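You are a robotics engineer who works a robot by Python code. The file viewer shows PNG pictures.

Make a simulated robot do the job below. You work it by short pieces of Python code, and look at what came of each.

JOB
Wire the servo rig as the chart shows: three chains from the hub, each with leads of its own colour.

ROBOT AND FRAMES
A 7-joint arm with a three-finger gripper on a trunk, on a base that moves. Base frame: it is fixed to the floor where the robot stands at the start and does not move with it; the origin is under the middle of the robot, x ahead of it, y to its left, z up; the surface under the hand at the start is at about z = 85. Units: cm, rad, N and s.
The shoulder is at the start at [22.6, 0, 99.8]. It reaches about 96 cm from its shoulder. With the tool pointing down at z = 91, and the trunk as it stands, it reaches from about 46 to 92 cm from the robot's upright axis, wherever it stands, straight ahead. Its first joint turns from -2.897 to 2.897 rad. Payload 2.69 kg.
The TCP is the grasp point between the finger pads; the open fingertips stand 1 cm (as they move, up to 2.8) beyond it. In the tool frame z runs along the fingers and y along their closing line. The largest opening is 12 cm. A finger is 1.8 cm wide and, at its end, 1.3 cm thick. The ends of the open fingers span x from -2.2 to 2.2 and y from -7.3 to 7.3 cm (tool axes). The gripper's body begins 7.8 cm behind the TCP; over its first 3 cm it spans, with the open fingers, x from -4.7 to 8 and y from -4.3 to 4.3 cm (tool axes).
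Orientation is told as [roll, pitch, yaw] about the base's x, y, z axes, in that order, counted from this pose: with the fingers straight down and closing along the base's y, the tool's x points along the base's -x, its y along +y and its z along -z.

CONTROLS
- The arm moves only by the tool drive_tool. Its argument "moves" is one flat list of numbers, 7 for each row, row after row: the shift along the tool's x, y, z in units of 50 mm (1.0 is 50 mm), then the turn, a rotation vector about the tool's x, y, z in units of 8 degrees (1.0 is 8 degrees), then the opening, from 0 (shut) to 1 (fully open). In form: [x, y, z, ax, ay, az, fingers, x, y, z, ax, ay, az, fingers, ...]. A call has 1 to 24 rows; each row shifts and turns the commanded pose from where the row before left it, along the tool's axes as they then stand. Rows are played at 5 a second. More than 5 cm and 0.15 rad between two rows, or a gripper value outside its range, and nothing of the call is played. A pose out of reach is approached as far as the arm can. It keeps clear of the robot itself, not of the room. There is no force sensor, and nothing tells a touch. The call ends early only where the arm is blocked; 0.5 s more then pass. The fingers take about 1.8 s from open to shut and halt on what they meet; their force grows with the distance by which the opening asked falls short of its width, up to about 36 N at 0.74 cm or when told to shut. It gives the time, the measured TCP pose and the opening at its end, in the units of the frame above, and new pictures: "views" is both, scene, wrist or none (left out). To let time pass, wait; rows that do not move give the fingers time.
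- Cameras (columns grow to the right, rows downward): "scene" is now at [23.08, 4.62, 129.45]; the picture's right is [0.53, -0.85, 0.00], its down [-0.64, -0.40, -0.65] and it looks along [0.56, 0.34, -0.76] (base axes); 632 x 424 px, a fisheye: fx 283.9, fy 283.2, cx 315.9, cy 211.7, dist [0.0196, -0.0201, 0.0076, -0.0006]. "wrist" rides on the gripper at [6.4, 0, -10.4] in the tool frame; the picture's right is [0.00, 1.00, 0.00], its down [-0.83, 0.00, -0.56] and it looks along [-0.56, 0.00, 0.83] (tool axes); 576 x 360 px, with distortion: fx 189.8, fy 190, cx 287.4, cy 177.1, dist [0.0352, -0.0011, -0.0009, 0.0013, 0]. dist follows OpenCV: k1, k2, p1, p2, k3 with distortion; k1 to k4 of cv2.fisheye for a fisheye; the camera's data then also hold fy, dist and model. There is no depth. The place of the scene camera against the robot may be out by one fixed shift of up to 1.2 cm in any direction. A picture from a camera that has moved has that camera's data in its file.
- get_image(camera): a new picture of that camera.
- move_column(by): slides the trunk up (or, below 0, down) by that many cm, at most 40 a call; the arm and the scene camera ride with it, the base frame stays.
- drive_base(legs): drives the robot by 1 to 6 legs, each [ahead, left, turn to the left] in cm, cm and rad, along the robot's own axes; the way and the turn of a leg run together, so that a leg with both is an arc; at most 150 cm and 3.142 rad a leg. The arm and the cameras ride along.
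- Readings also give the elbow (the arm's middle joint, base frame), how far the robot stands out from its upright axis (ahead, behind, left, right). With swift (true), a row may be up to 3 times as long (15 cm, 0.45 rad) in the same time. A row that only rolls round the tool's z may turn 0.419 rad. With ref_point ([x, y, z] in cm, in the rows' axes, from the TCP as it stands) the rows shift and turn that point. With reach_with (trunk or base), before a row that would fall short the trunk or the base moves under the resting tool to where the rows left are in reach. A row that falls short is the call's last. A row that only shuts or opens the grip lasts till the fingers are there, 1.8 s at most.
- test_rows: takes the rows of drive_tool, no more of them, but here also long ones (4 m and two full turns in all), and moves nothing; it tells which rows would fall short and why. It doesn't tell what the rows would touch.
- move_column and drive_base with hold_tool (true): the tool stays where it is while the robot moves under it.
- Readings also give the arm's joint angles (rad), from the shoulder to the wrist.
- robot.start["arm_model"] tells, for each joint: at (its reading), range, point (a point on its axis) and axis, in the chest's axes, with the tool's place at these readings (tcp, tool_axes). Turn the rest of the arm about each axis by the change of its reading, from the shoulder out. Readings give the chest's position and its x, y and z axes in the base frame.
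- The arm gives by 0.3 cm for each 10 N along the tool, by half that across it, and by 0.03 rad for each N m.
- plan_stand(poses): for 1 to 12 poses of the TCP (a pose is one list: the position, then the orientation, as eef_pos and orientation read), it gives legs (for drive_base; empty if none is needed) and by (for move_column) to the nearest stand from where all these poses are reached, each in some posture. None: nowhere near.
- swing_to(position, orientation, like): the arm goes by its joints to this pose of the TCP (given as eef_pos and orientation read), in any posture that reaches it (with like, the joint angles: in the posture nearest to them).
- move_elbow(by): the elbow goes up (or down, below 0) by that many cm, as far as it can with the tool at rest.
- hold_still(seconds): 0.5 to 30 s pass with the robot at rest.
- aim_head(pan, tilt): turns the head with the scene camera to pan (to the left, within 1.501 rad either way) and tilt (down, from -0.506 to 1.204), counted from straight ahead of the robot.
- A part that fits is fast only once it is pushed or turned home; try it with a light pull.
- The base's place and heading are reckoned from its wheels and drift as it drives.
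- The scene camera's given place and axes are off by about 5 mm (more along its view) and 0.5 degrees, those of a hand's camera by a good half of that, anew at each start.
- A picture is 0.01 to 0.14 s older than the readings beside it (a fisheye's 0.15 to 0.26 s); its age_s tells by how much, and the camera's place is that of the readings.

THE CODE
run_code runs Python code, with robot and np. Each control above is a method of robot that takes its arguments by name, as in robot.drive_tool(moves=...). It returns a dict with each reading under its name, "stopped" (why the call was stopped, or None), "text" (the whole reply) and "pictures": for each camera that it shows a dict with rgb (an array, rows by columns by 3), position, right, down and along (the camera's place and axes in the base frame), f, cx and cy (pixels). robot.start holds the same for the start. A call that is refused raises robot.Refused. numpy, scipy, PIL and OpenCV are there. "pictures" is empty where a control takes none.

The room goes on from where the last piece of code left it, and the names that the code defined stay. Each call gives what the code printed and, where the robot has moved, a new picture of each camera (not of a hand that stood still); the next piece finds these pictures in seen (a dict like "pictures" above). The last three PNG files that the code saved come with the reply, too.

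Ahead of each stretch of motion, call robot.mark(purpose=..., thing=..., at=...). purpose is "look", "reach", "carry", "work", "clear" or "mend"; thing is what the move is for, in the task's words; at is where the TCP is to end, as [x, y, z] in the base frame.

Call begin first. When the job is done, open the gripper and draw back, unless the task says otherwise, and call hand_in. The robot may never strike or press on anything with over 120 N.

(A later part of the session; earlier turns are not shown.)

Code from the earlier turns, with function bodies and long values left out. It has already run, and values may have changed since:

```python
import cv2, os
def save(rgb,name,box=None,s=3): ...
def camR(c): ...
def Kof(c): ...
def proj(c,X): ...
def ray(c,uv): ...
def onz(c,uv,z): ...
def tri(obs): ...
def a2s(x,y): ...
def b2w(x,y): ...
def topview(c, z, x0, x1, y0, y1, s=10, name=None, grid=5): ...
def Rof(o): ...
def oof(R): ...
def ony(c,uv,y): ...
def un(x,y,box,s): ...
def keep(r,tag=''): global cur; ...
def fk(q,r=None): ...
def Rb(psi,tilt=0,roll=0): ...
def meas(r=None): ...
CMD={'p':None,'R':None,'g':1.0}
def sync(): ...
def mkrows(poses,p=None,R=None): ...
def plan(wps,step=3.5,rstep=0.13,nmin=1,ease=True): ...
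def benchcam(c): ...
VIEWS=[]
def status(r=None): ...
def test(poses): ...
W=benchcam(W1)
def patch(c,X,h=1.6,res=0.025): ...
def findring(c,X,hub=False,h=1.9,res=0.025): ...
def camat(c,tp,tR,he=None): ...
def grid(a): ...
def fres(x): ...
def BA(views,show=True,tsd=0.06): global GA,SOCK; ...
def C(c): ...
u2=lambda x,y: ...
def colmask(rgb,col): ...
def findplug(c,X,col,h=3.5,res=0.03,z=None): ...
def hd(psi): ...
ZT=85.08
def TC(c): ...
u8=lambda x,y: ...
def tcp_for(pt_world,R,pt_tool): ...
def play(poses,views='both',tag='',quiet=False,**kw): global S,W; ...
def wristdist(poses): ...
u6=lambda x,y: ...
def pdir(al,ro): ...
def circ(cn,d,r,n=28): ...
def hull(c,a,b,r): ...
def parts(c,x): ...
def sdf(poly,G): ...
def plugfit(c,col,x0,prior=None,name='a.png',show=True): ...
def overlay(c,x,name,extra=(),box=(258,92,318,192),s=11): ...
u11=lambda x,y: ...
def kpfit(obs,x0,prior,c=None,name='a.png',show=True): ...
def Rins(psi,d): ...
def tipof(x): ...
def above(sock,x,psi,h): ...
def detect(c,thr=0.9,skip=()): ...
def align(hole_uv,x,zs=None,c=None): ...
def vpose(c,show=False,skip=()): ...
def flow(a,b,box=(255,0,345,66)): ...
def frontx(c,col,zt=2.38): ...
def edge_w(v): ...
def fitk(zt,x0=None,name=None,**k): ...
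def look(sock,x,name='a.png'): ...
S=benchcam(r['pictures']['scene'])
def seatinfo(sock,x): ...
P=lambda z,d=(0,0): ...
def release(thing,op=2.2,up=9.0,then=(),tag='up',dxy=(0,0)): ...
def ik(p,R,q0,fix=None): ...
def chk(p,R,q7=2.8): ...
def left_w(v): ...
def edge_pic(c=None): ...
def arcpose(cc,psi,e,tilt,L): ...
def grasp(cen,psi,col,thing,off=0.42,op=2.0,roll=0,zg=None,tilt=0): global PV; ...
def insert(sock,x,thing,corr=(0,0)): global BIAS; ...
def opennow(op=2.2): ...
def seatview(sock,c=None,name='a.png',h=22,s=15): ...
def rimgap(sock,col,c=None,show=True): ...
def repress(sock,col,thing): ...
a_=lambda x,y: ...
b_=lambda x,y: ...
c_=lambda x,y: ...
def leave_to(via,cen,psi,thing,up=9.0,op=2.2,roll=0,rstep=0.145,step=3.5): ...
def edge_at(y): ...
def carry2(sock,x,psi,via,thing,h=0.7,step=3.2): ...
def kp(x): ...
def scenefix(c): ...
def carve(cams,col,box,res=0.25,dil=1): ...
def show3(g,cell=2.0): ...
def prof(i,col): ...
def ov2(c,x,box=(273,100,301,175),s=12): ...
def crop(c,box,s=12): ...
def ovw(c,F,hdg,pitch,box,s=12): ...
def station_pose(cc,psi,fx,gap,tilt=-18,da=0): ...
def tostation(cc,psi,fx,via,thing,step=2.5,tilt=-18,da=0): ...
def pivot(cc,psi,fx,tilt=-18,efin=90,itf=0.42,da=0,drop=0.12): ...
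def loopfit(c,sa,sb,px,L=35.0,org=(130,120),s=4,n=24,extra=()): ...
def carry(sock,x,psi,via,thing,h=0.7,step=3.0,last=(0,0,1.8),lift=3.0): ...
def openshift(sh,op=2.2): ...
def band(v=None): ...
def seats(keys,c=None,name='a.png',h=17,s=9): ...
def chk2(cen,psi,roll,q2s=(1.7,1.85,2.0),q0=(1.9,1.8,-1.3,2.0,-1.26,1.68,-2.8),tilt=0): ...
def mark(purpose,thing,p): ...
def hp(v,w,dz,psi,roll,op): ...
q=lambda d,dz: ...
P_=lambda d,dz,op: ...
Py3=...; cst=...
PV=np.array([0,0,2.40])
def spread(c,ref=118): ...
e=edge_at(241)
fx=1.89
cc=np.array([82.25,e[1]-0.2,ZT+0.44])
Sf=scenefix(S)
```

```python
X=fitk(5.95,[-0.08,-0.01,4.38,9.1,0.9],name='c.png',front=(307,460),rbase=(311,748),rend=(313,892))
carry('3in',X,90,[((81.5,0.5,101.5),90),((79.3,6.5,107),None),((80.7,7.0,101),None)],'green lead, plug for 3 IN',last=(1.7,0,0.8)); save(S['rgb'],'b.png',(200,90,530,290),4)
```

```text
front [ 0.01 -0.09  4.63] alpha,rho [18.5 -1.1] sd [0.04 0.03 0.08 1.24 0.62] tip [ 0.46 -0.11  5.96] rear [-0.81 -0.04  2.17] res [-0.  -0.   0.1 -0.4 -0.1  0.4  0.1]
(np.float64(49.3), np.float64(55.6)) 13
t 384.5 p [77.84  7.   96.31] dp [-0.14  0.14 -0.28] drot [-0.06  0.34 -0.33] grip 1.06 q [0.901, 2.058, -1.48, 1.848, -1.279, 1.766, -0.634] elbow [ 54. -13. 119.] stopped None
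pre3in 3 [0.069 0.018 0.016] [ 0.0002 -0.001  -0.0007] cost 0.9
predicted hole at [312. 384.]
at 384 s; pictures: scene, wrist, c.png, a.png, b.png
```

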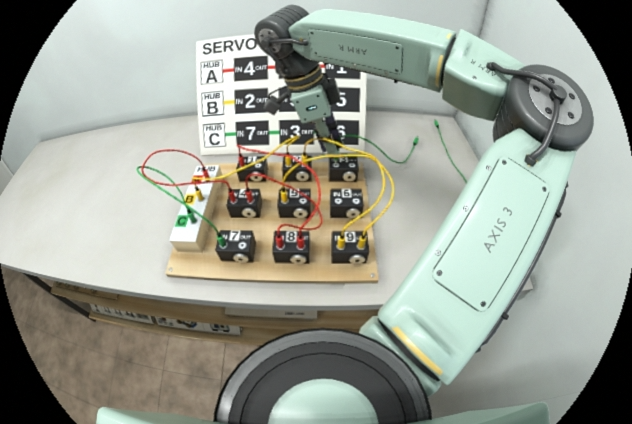

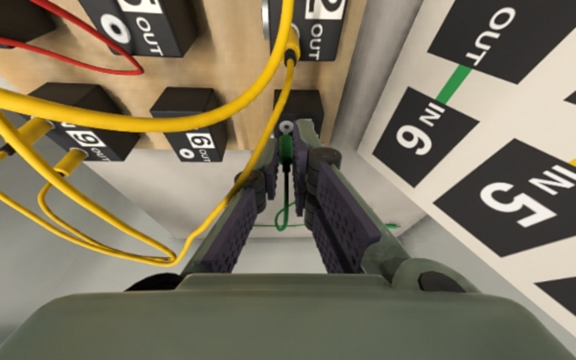

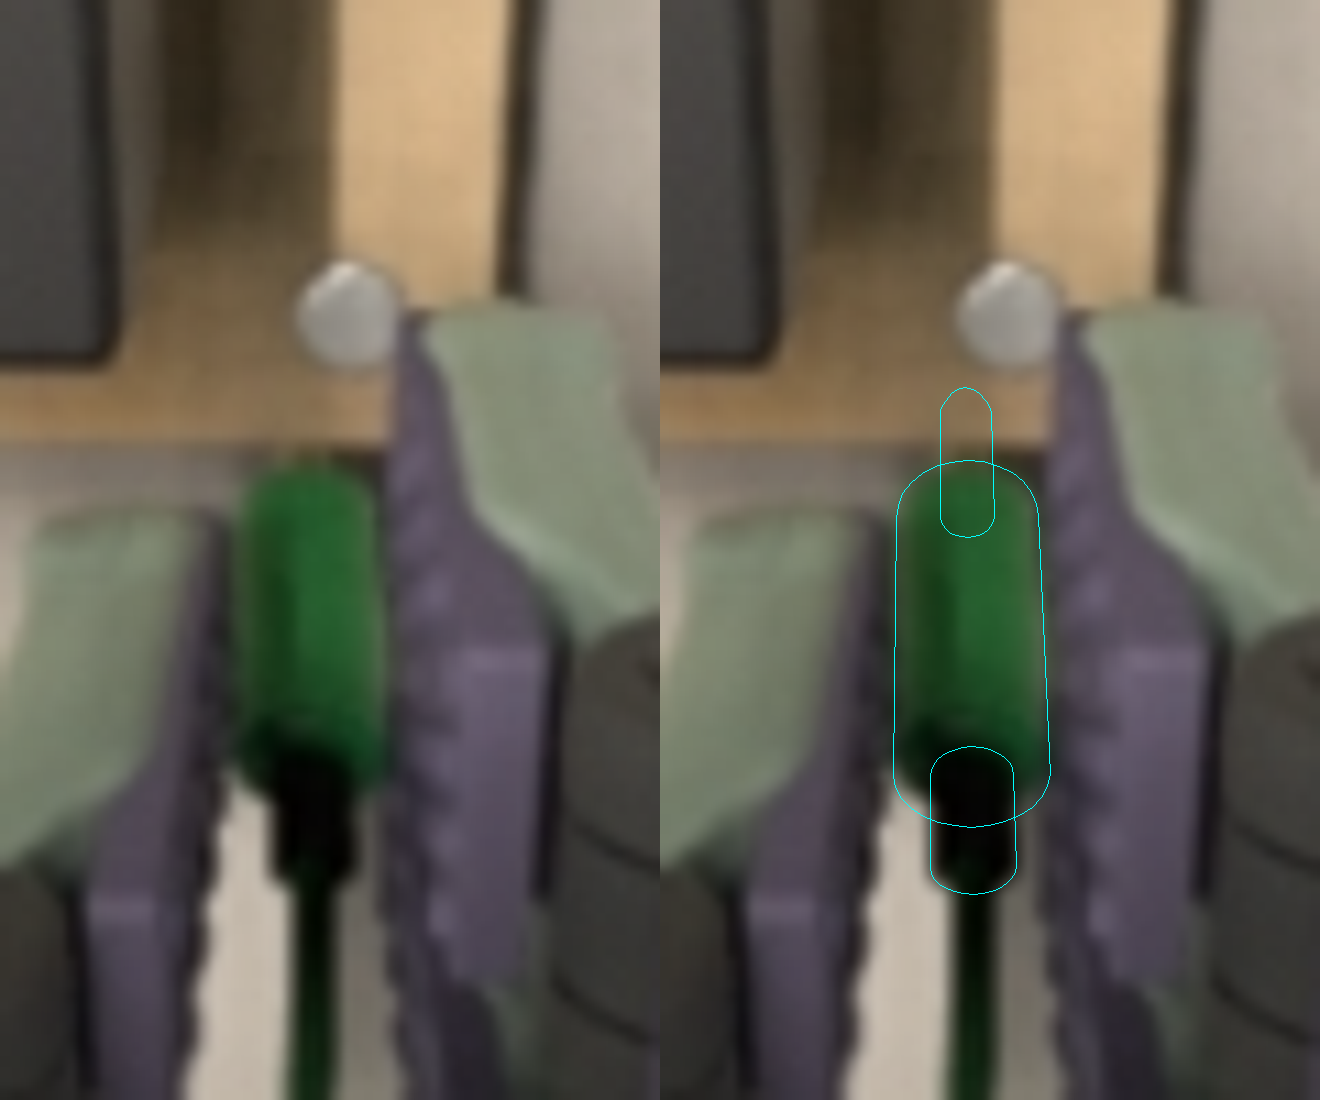

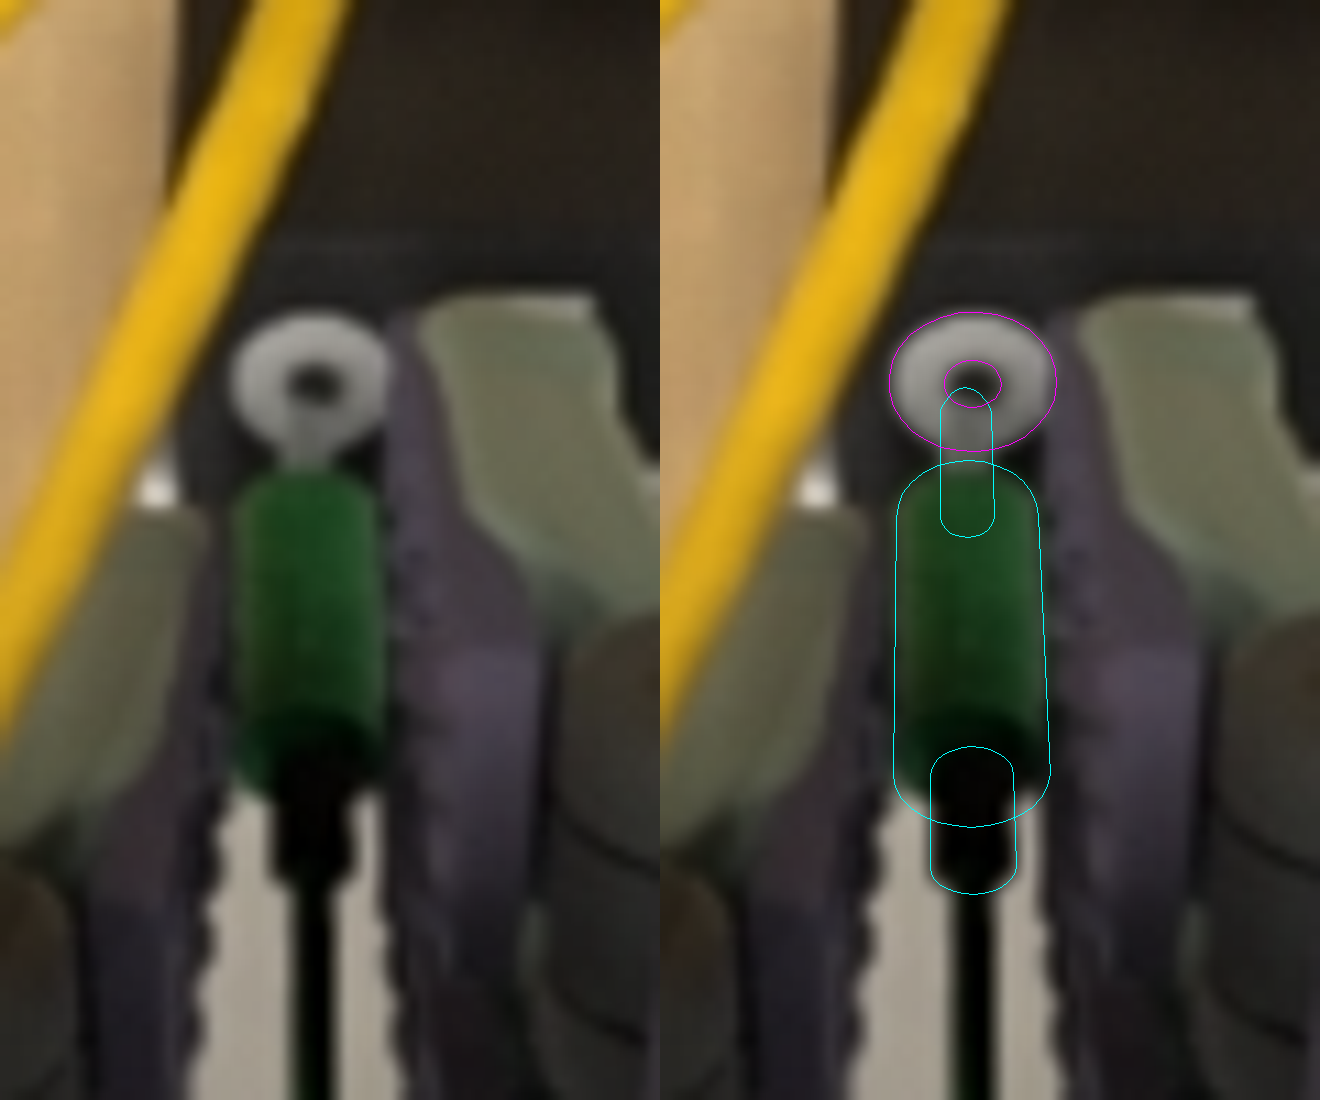

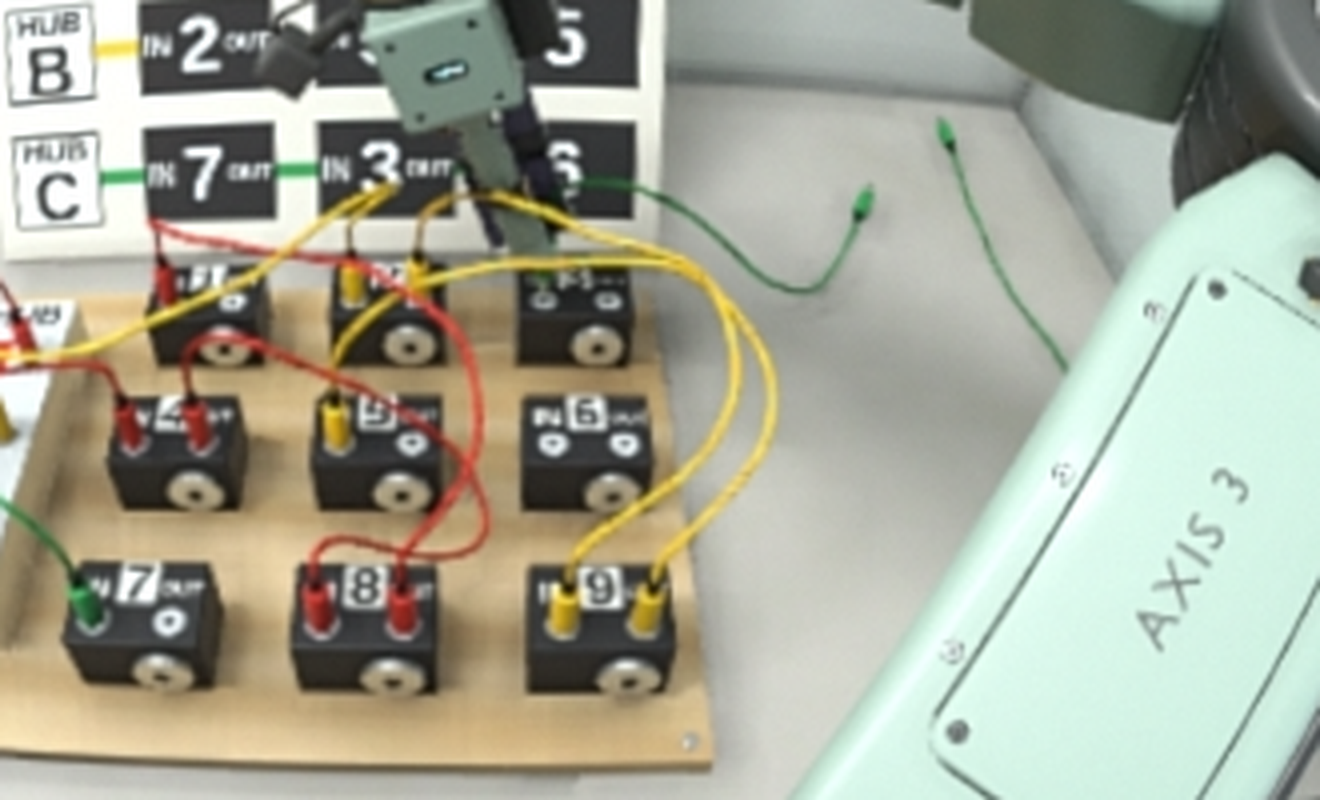

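```python
X=fitk(5.97,X,name=None,front=(307,466),rbase=(311,748),rend=(313,892))
insert('3in',X,'green lead, plug into 3 IN'); rimgap('3in','g'); band(); rimgap('9in','y'); rimgap('9out','y')
Sf=scenefix(S); print(findplug(Sf,(93,-16,85.62),'g')); topview(Sf,85.5,76,108,-32,-2,s=24,name='b.png',grid=2)
```

```text
front [-0.05 -0.09  4.64] alpha,rho [17.2 -1.1] sd [0.04 0.03 0.08 1.2  0.62] tip [ 0.37 -0.11  5.98] rear [-0.81 -0.04  2.16] res [-0.   0.   0.1 -0.4 -0.1  0.4  0.1]
move [ 0.06 -0.11 -0.44] lean [ 0. -1.]
tip rel [ 0.06  0.05 -0.63] lag 0.08
t 386.4 p [77.89  7.04 94.55] dp [-0.16  0.29  0.61] drot [-0.23 -0.24 -0.17] grip 1.06 q [0.888, 2.037, -1.515, 1.864, -1.311, 1.745, -0.614] elbow [ 54. -13. 118.] stopped None
tip rel [ 0.04  0.02 -1.32] G [21 19 27 54 57 42 42 48 50 51 50 50 49 48]
press N 29
in2 2 [ 0.116 -0.049 -0.005] [-0.0004 -0.0004  0.0004] cost 1.5
predicted hole at [302. 522.]
rise at pull 0.025 0.02
3in pull rim height 0.12 lo,hi -1 30
[22 22 21 19 32 62 53 29 24 25 27 26 25]
9in pull rim height 0.22 lo,hi 6 111
9out pull rim height 0.24 lo,hi 12 114
(array([ 93.42848963, -17.3707305 ,  85.62      ]), np.float64(152.88467062690614), np.float64(2.9483020058882046), np.float64(0.8918214408512073))
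at 387 s; pictures: scene, wrist, a.png, b.png
```

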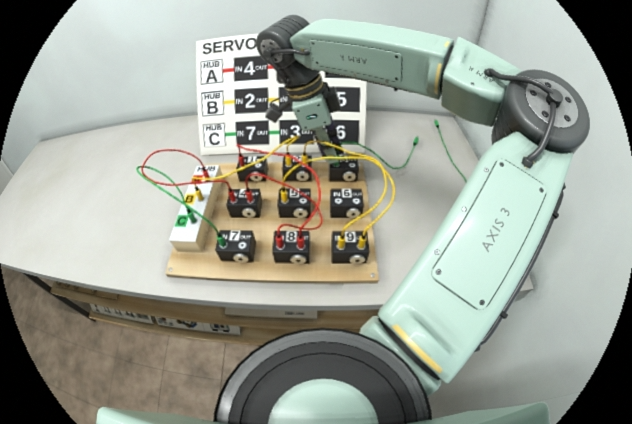

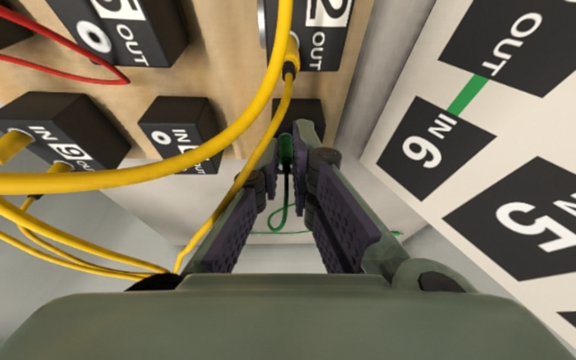

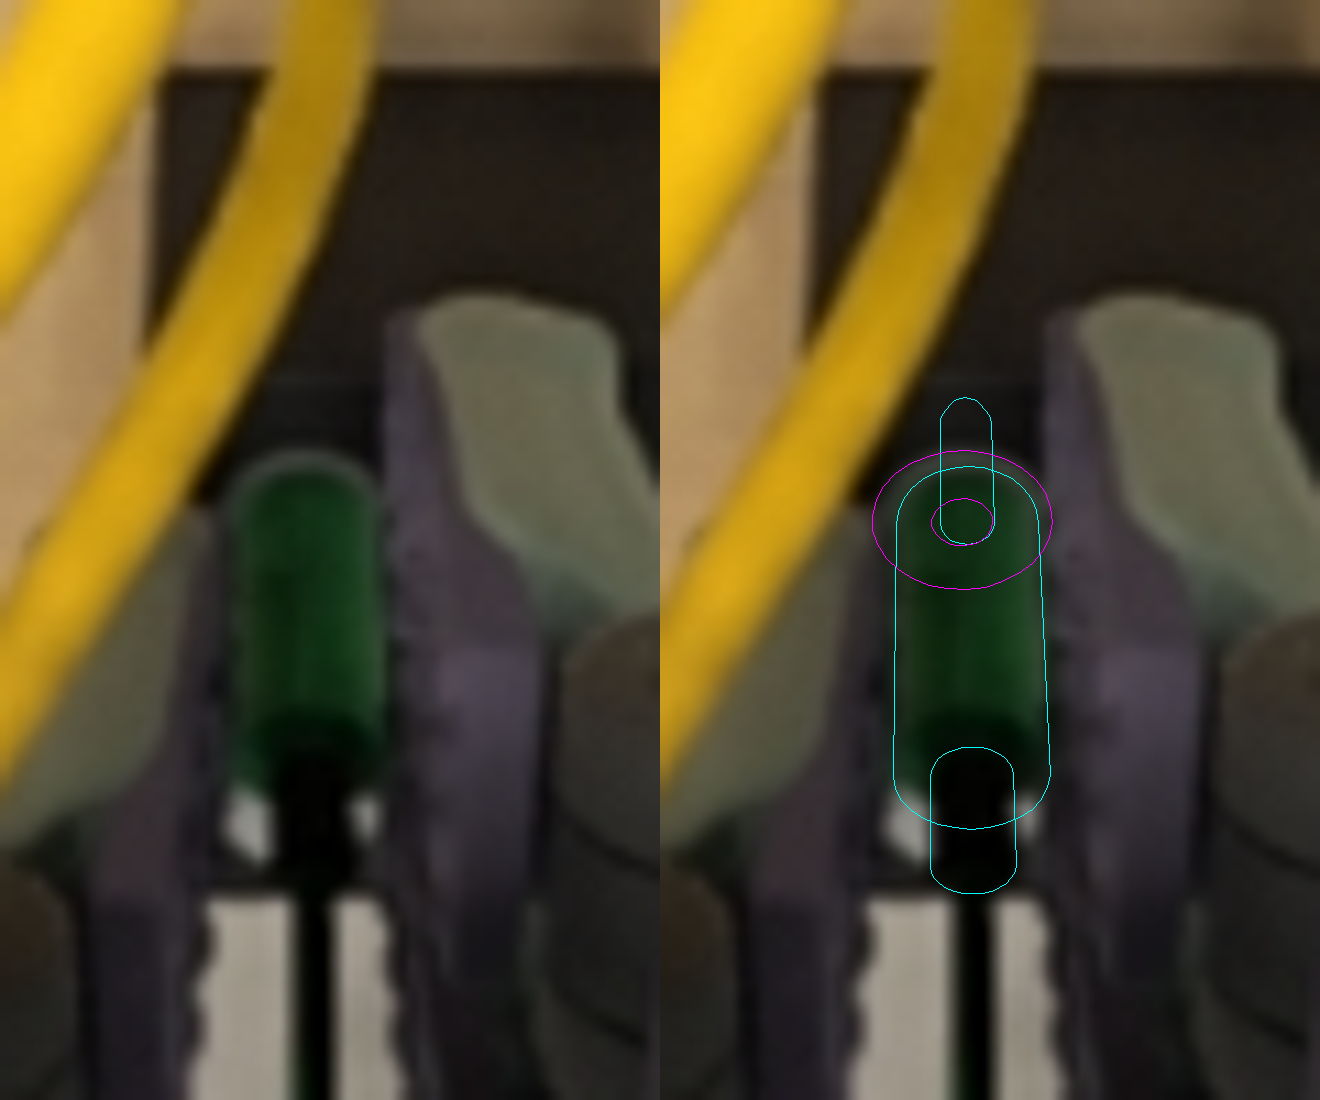

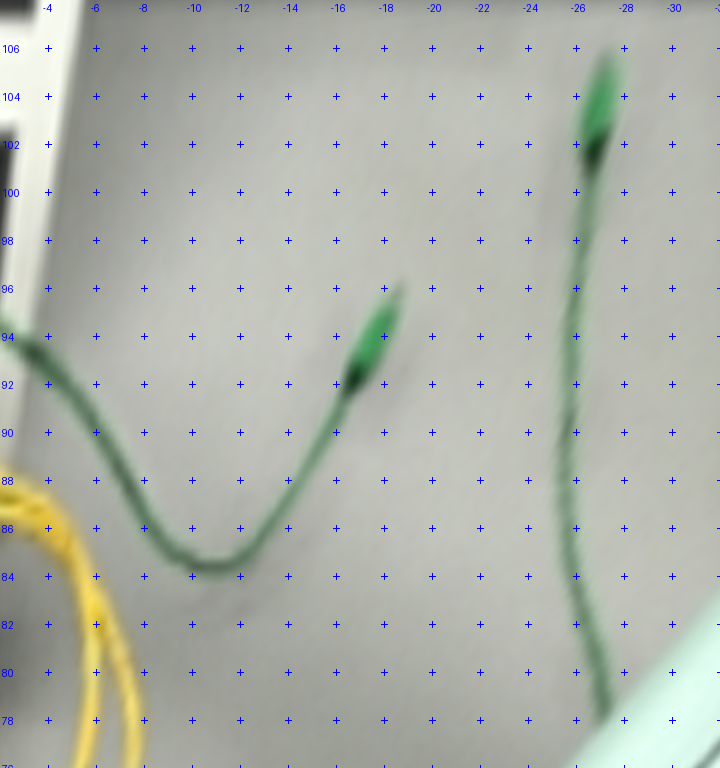

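```python
openshift(np.array([0.35,0,0.3]))
cen=(93.5,-17.4); psi=-28; gq=np.array([cen[0],cen[1],0])-0.42*hd(psi); sync(); p=CMD['p'].copy(); mark('reach','green lead, plug for 7 OUT',gq+[0,0,88])
pp=plan([(p+[0.3,0,4.5],None,None),(np.array([79.5,4.5,104]),Rb(80,-9),None),(np.array([84,-7,104]),Rb(30),None),(np.array([90.5,-15,97]),Rb(-18),None),(gq+[0,0,92],Rb(psi),None)],rstep=0.145); print(len(pp),wristdist(pp)); test(pp)
play(pp,tag='pre'); save(W['rgb'],'a.png',(188,40,388,240),3.5); print(findplug(C(W),(93.5,-17.4,85.62),'g')); save(S['rgb'],'b.png',(130,100,500,290),3.6)
```

```text
22 (np.float64(49.6), np.float64(68.4))
every row is in reach
t 393.3 p [ 93.19 -17.1   92.02] dp [0.06 0.11 0.02] drot [-0.17  0.   -0.12] grip 2.16 q [0.836, 1.887, -1.772, 0.864, -1.208, 1.632, 0.496] elbow [ 57. -14. 112.] stopped None
(array([ 93.52638342, -17.34202073,  85.62      ]), np.float64(153.67125860712105), np.float64(2.593738307001427), np.float64(0.9756876711695447))
at 393 s; pictures: scene, wrist, a.png, b.png
```

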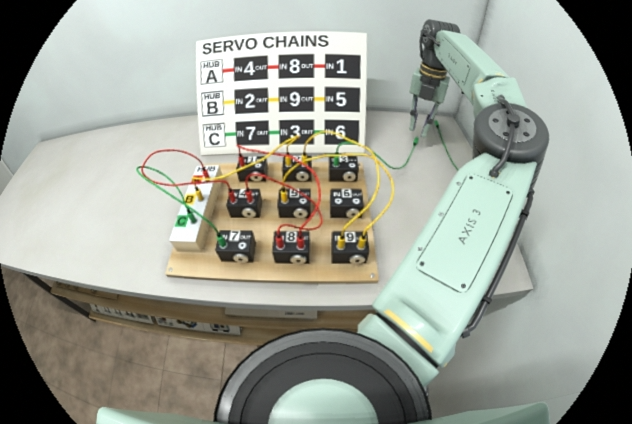

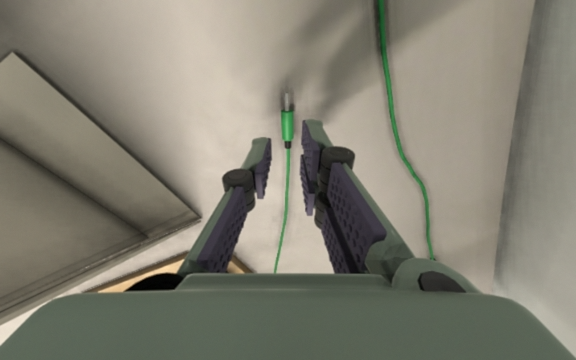

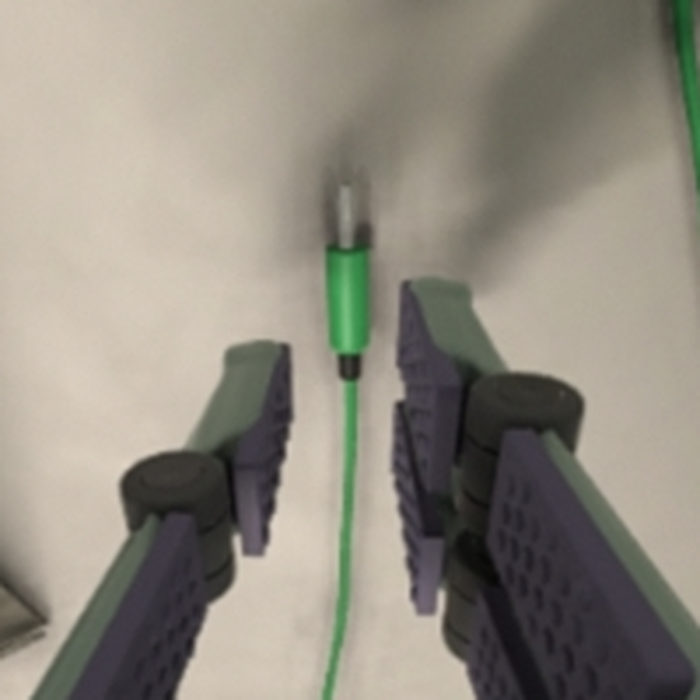

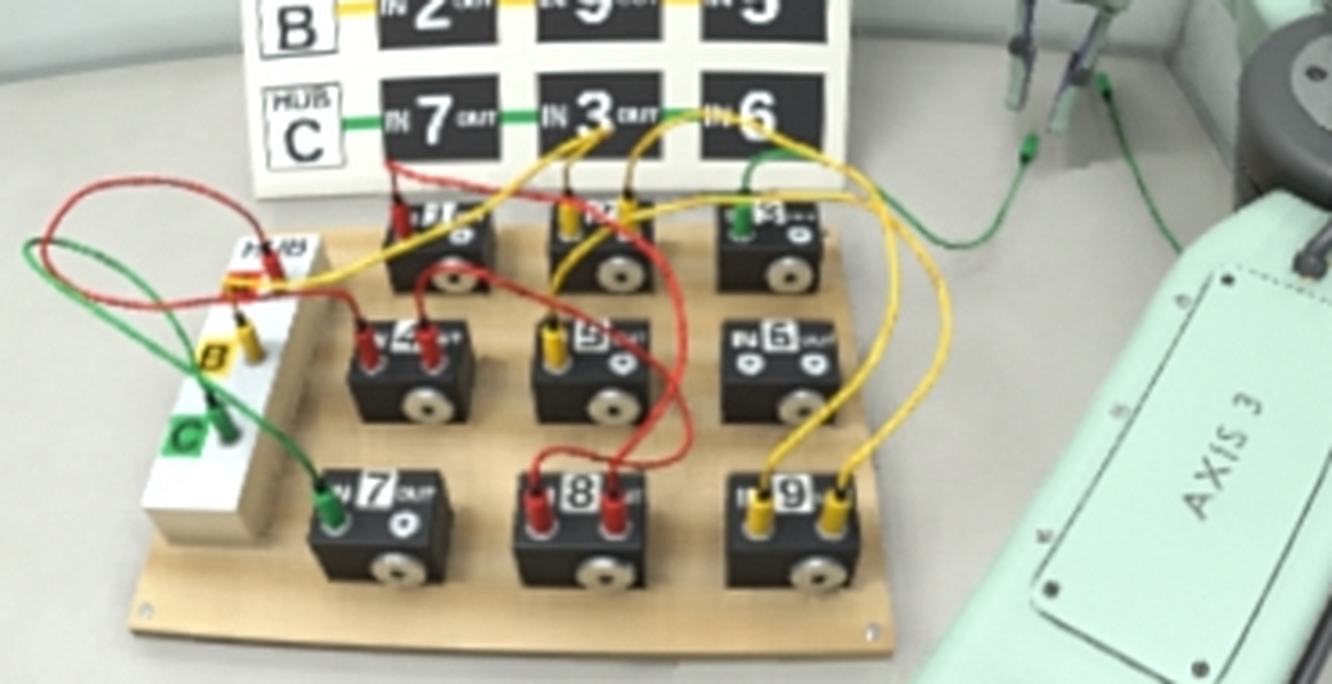

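```python
fx=grasp((93.53,-17.34),-26.3,'g','green lead, plug for 7 OUT',zg=88.0); print(PV,spread(W))
assert 1.6<fx<2.1 and 0.95<cur['grip_width']<1.2 and spread(W)>-0.7
cc=np.array([82.3,-1.47,ZT+0.45])
tostation(cc,90,fx,[((92.3,-16.6,90.6),-22,0),((87.5,-12.5,93),28,0),((84,-8,92),72,-9)],'green lead, plug for 7 OUT')
print(frontx(W,'g',PV[2]),spread(W)); save(S['rgb'],'a.png',(230,100,560,290),4)
```

```text
t 394.5 p [ 93.02 -17.14  88.1 ] dp [-0.13  0.02  0.1 ] drot [ 0.   -0.29  0.32] grip 2.16 q [0.859, 1.836, -1.785, 0.916, -1.229, 1.573, 0.492] elbow [ 57. -15. 111.] stopped None
t 395.5 p [ 93.2  -17.18  87.93] dp [-0.05 -0.03 -0.07] drot [ 0.   -0.23  0.32] grip 1.08 q [0.859, 1.836, -1.785, 0.913, -1.229, 1.571, 0.49] elbow [ 57. -15. 111.] stopped None
front x 1.87 TCP z 87.93
[0.   0.   2.29] 0.9
21 (np.float64(51.9), np.float64(67.6))
t 400.2 p [82.31 -4.22 88.69] dp [-0.03  0.05  0.02] drot [-0.21 -0.16  0.06] grip 1.08 q [1.011, 1.948, -1.651, 1.742, -1.454, 1.634, -0.869] elbow [ 53. -17. 115.] stopped None
tip centre [82.28 -1.98 85.55] [82.3  -1.47 85.53] edge in picture [82.28 -1.16 86.15]
1.8439947544376931 -0.1
at 400 s; pictures: scene, wrist, b.png, a.png
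```

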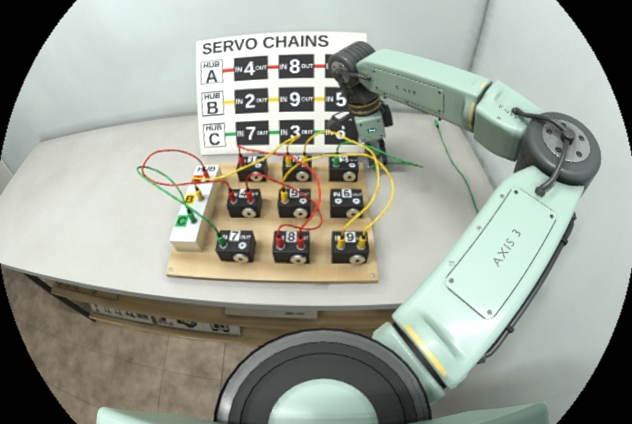

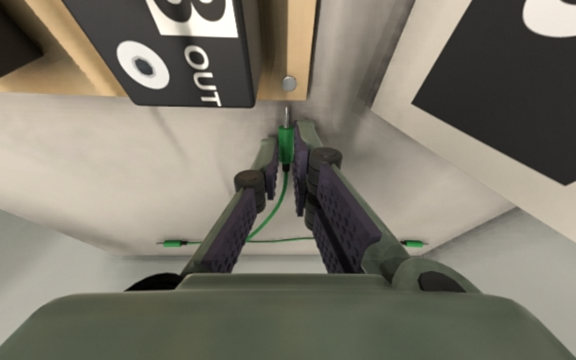

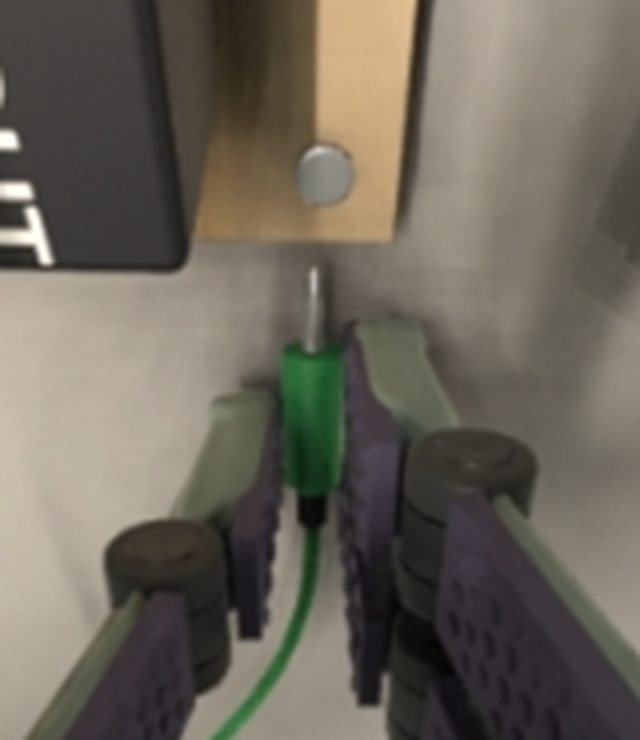

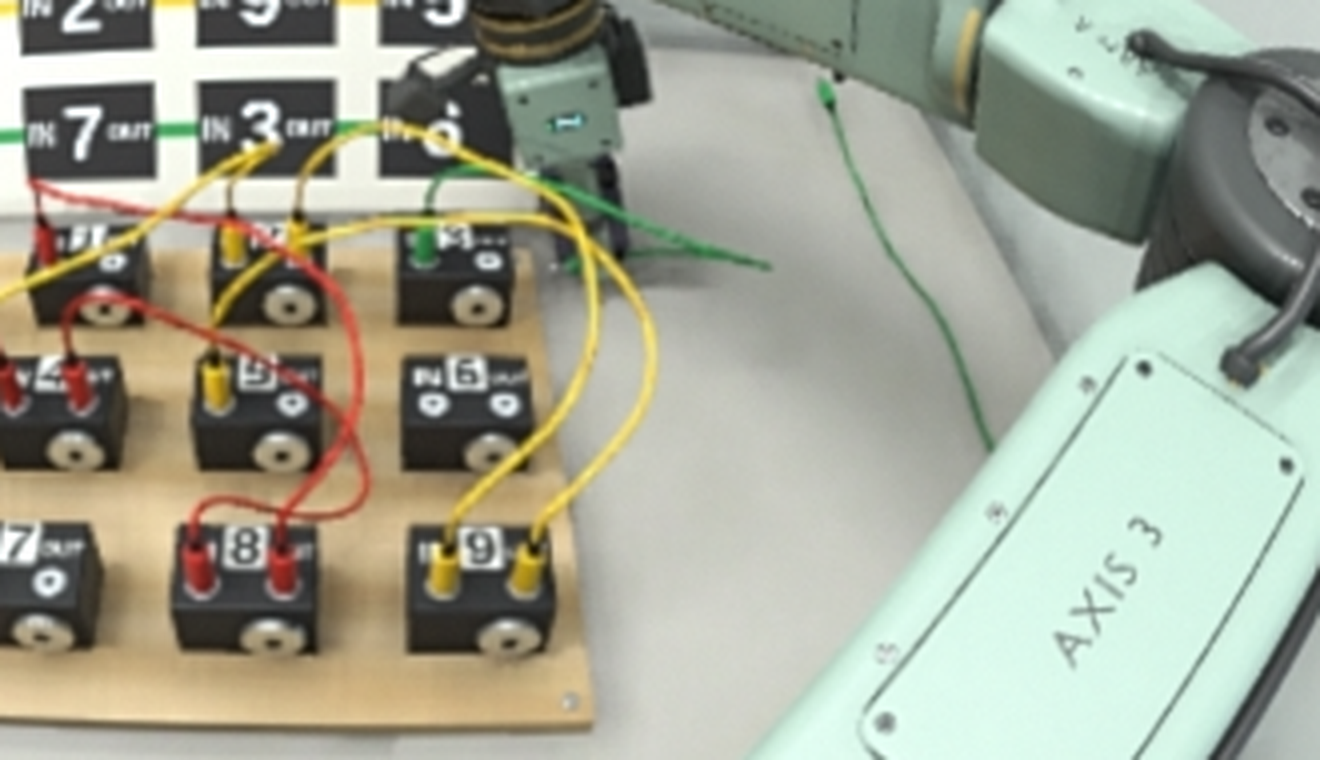

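```python
e=edge_at(241.5); print(e); fx=1.87
cc=np.array([82.25,e[1]-0.2,ZT+0.44]); zt=pivot(cc,90,fx,itf=0.35); overlay(W,[-0.08,-0.01,4.38,9.1,0.9],'a.png'); save(S['rgb'],'b.png',(130,100,500,290),3.6)
```

```text
[82.28797525 -1.20828214 86.15      ]
t 402.5 p [82.3  -1.52 90.83] dp [ 0.05 -0.11  0.22] drot [ 0.06 -0.   -0.05] grip 1.08 q [1.08, 1.864, -1.51, 1.679, -1.272, 1.6, -0.962] elbow [ 51. -20. 112.] stopped None
tip z in tool 5.72 tip x 0.11
at 403 s; pictures: scene, wrist, a.png, b.png
```

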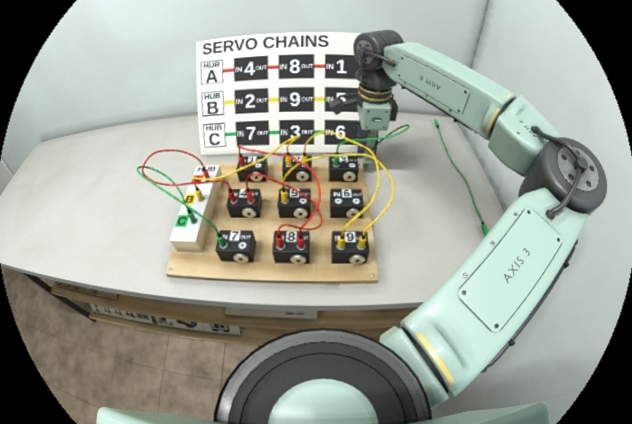

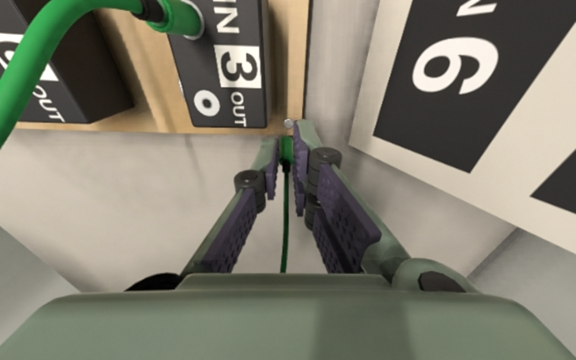

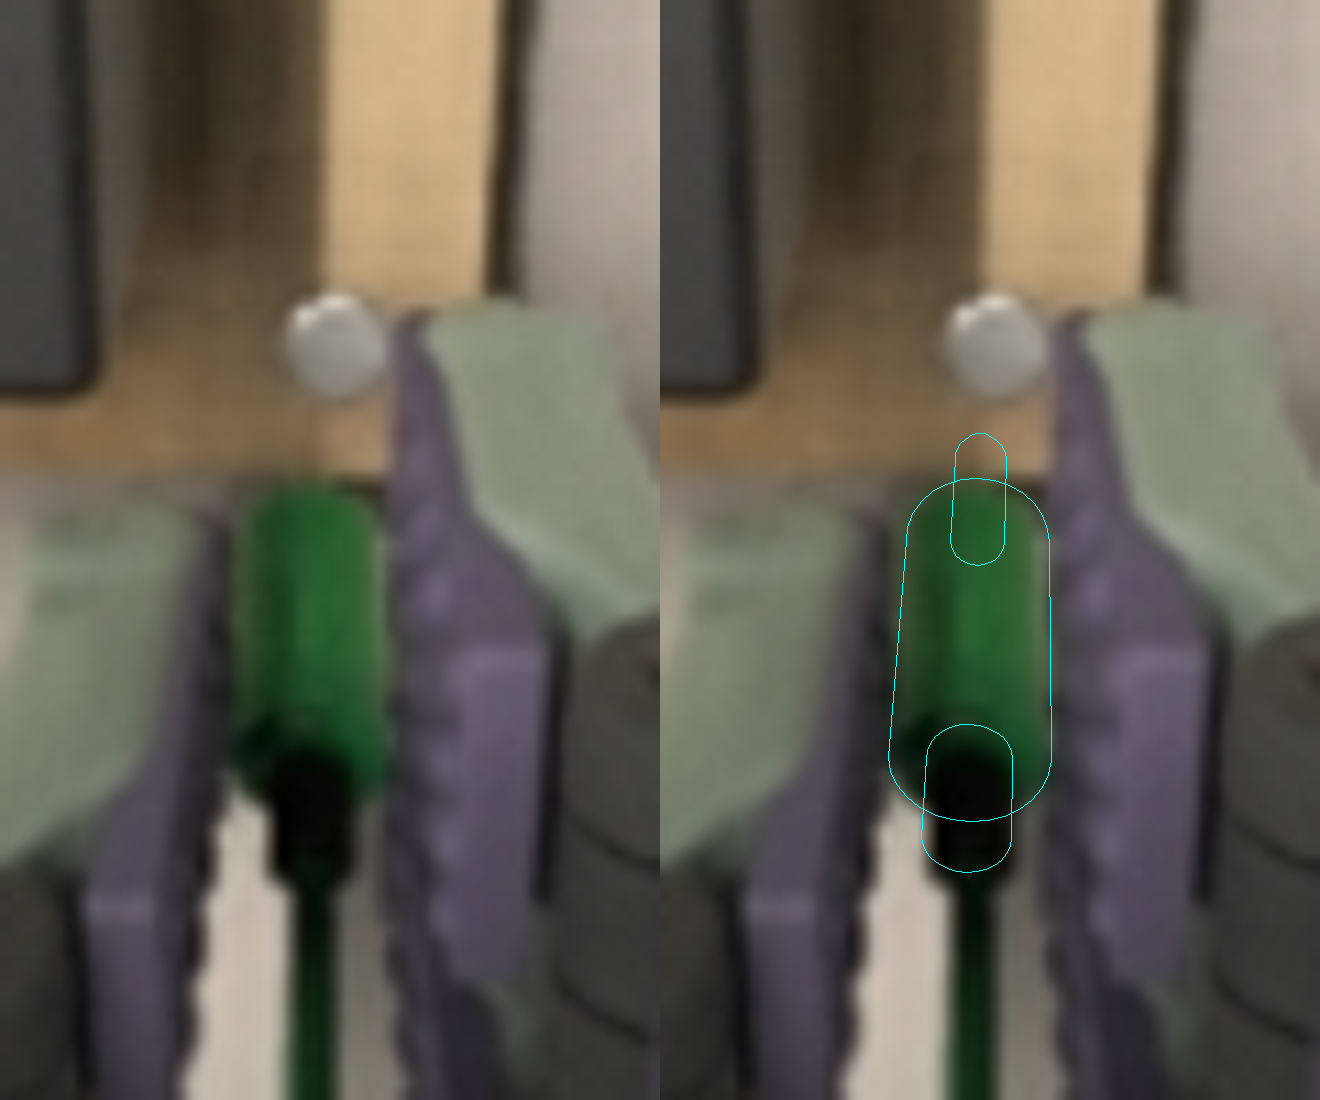

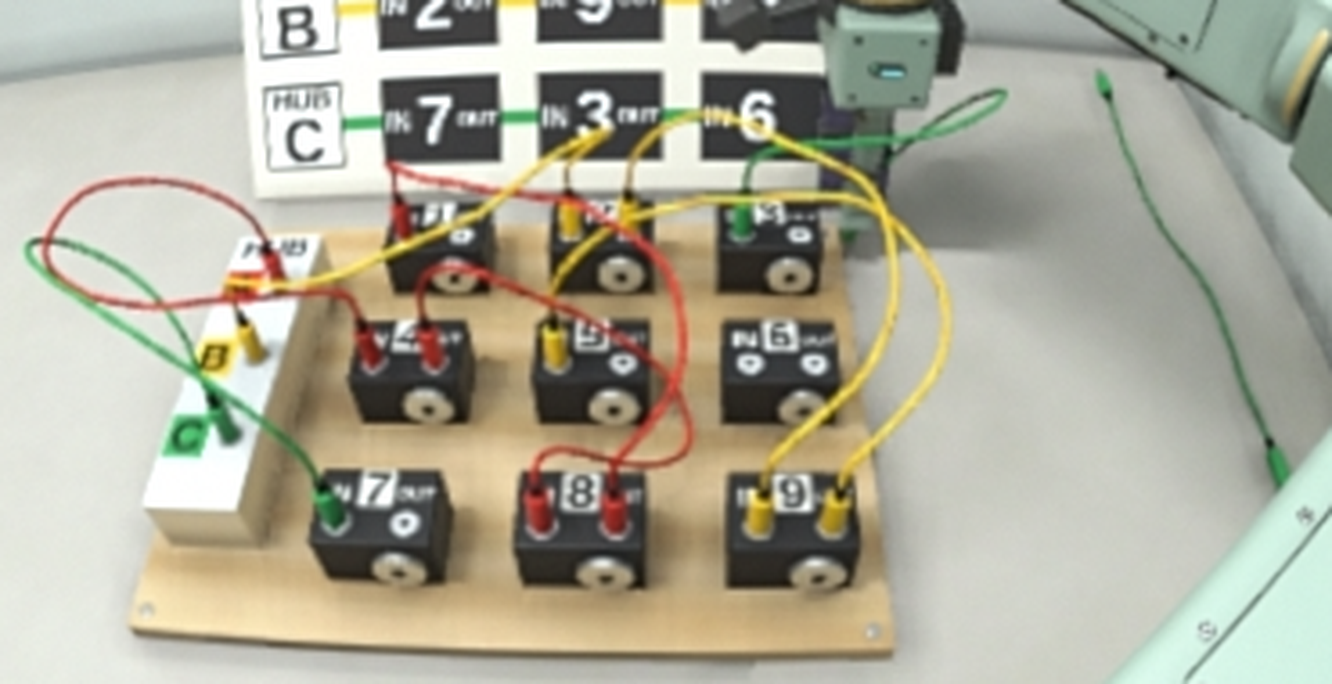

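```python
X=fitk(5.8,[-0.08,-0.01,4.38,9.1,0.9],name=None,front=(308,478),rbase=(310,750),rend=(312,895))
carry('7out',X,92,[((82.5,-1,103),90),((81.5,8,112),90),((73,19,112),92),((62,23.2,107),None),((58.2,23.3,101.5),None)],'green lead, plug for 7 OUT',step=3.3); save(S['rgb'],'b.png',(130,100,500,290),3.6)
```

```text
front [-0.08 -0.08  4.45] alpha,rho [14.1 -0.8] sd [0.04 0.03 0.08 1.09 0.61] tip [ 0.26 -0.1   5.81] rear [-0.71 -0.04  1.93] res [-0.   0.   0.2 -0.4 -0.1  0.4  0.1]
(np.float64(37.0), np.float64(60.3)) 23
t 407.6 p [58.1  23.25 96.3 ] dp [ 0.03 -0.04 -0.19] drot [ 0.13  0.17 -0.15] grip 1.08 q [0.644, 2.021, -1.213, 2.265, -0.995, 1.777, 0.087] elbow [ 59.  -8. 119.] stopped None
pre7out 1 [0.024 0.016 0.023] [ 0.0001 -0.0005  0.0003] cost 0.2
predicted hole at [302. 389.]
at 408 s; pictures: scene, wrist, a.png, b.png
```

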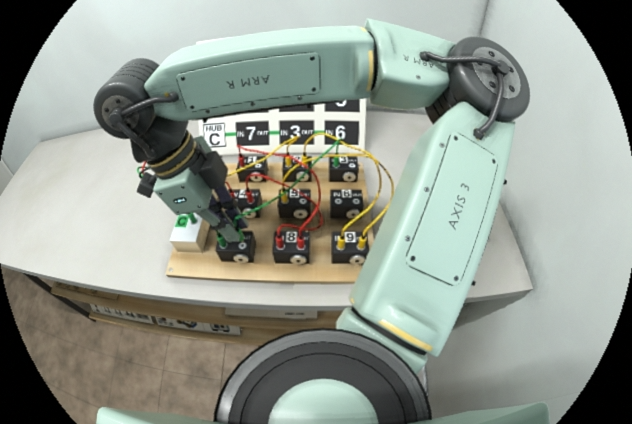

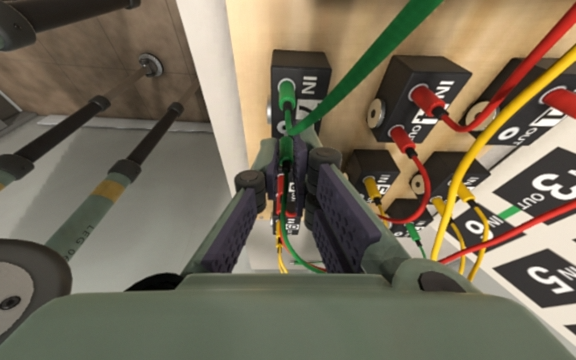

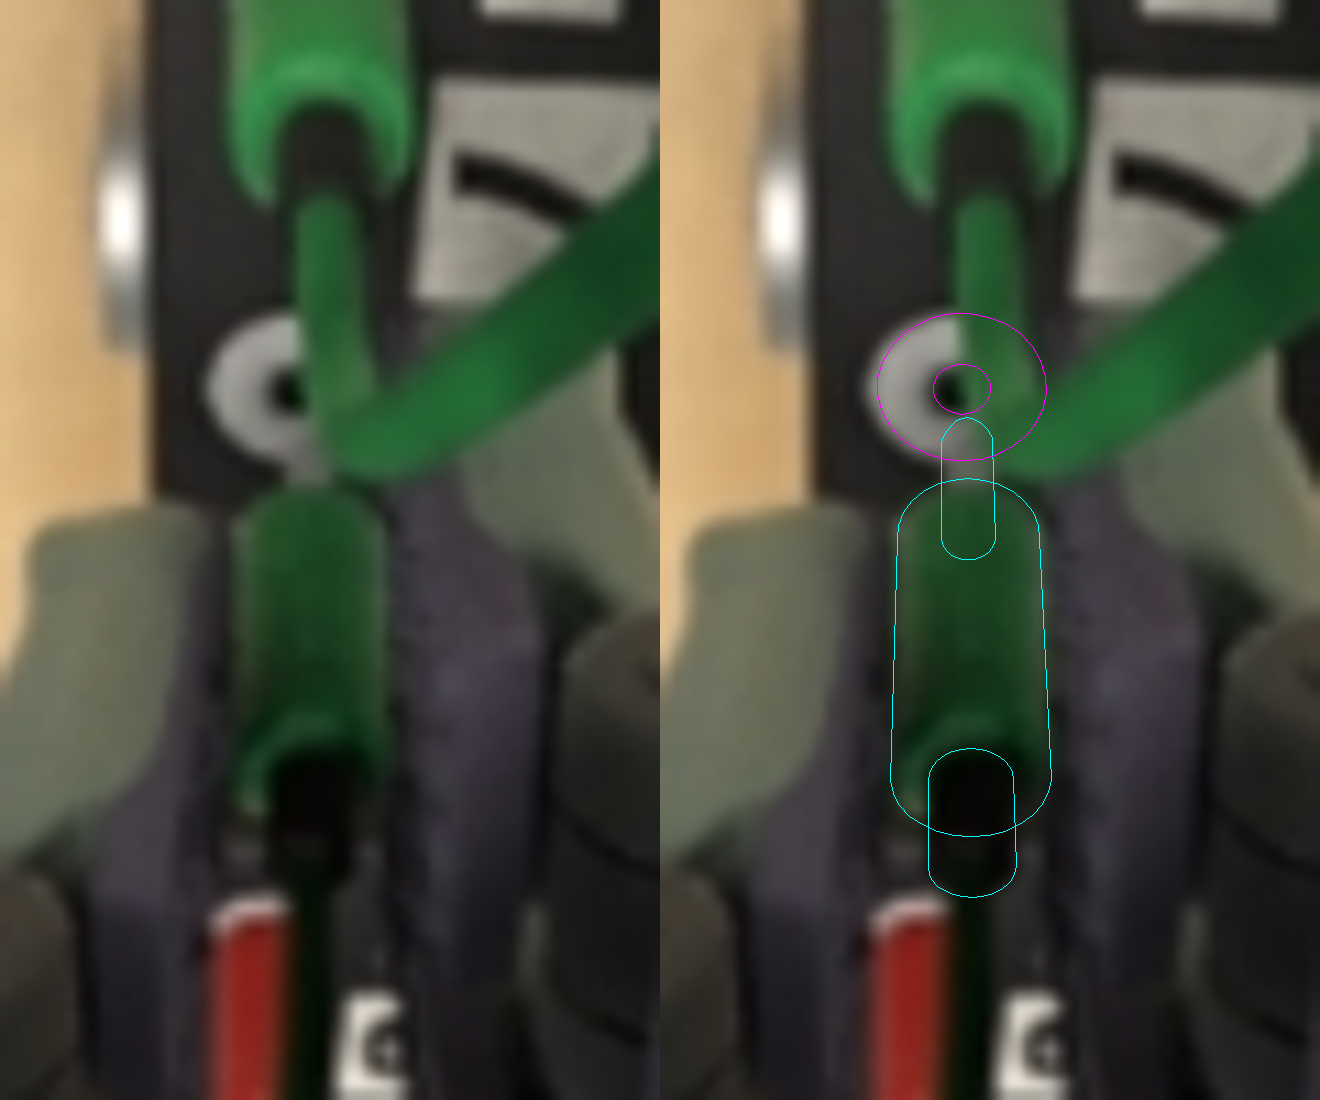

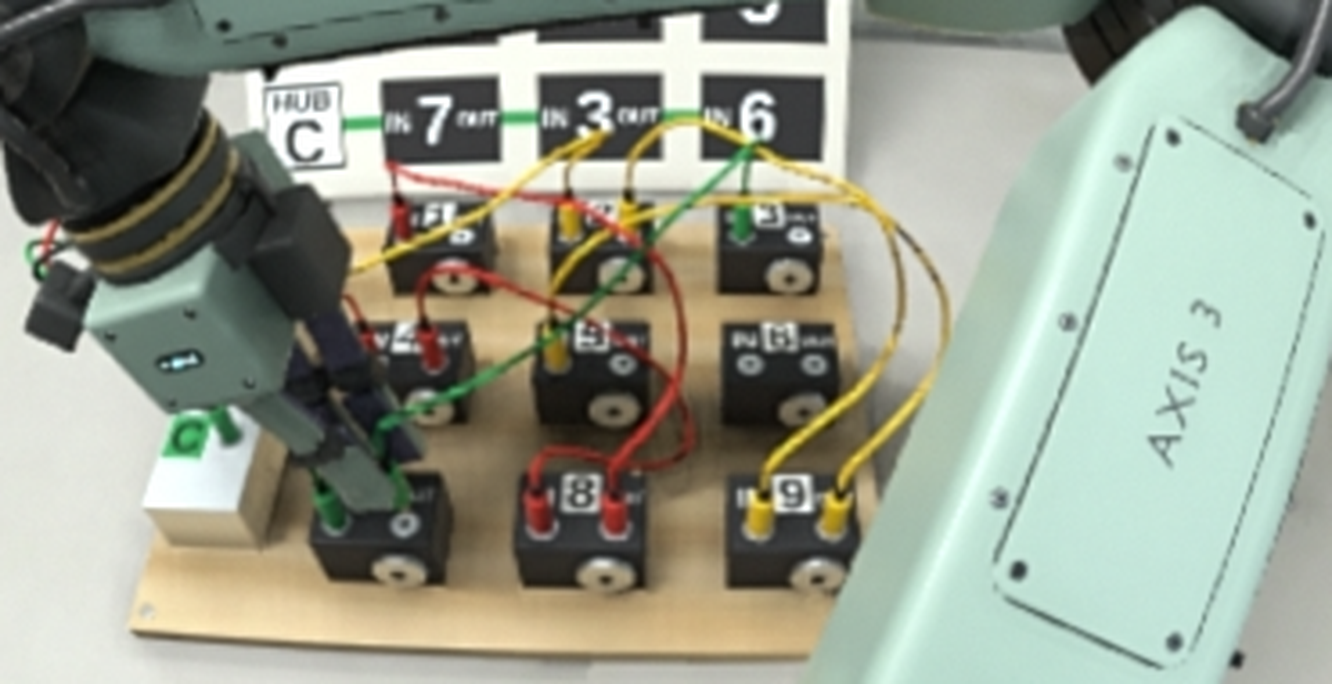

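```python
insert('7out',X,'green lead, plug into 7 OUT',corr=(-0.075,-0.015)); rimgap('7out','g'); band(); seats(['7out','7in','4in','4out','1in','5in'],name='b.png',h=19)
```

```text
move [-0.11 -0.01 -0.53] lean [-0.1  0.2]
tip rel [-0.07  0.08 -0.57] lag 0.16
t 409.5 p [58.09 23.34 94.53] dp [0.13 0.05 0.78] drot [-0.17  0.11  0.01] grip 1.08 q [0.632, 2.007, -1.258, 2.295, -1.035, 1.745, 0.108] elbow [ 60.  -7. 118.] stopped None
tip rel [ 0.01  0.07 -1.29] G [85 85 80 80 89 93 87 87 87 85 84 83 83 81]
press N 32
in2 1 [-0.018  0.009 -0.036] [0.0001 0.0006 0.0001] cost 0.2
predicted hole at [307. 536.]
rise at pull 0.004 0.02
7out pull rim height 0.12 lo,hi 26 41
[51 53 52 52 50 50 55 56 50 48 46 44 44]
at 410 s; pictures: scene, wrist, a.png, b.png
```

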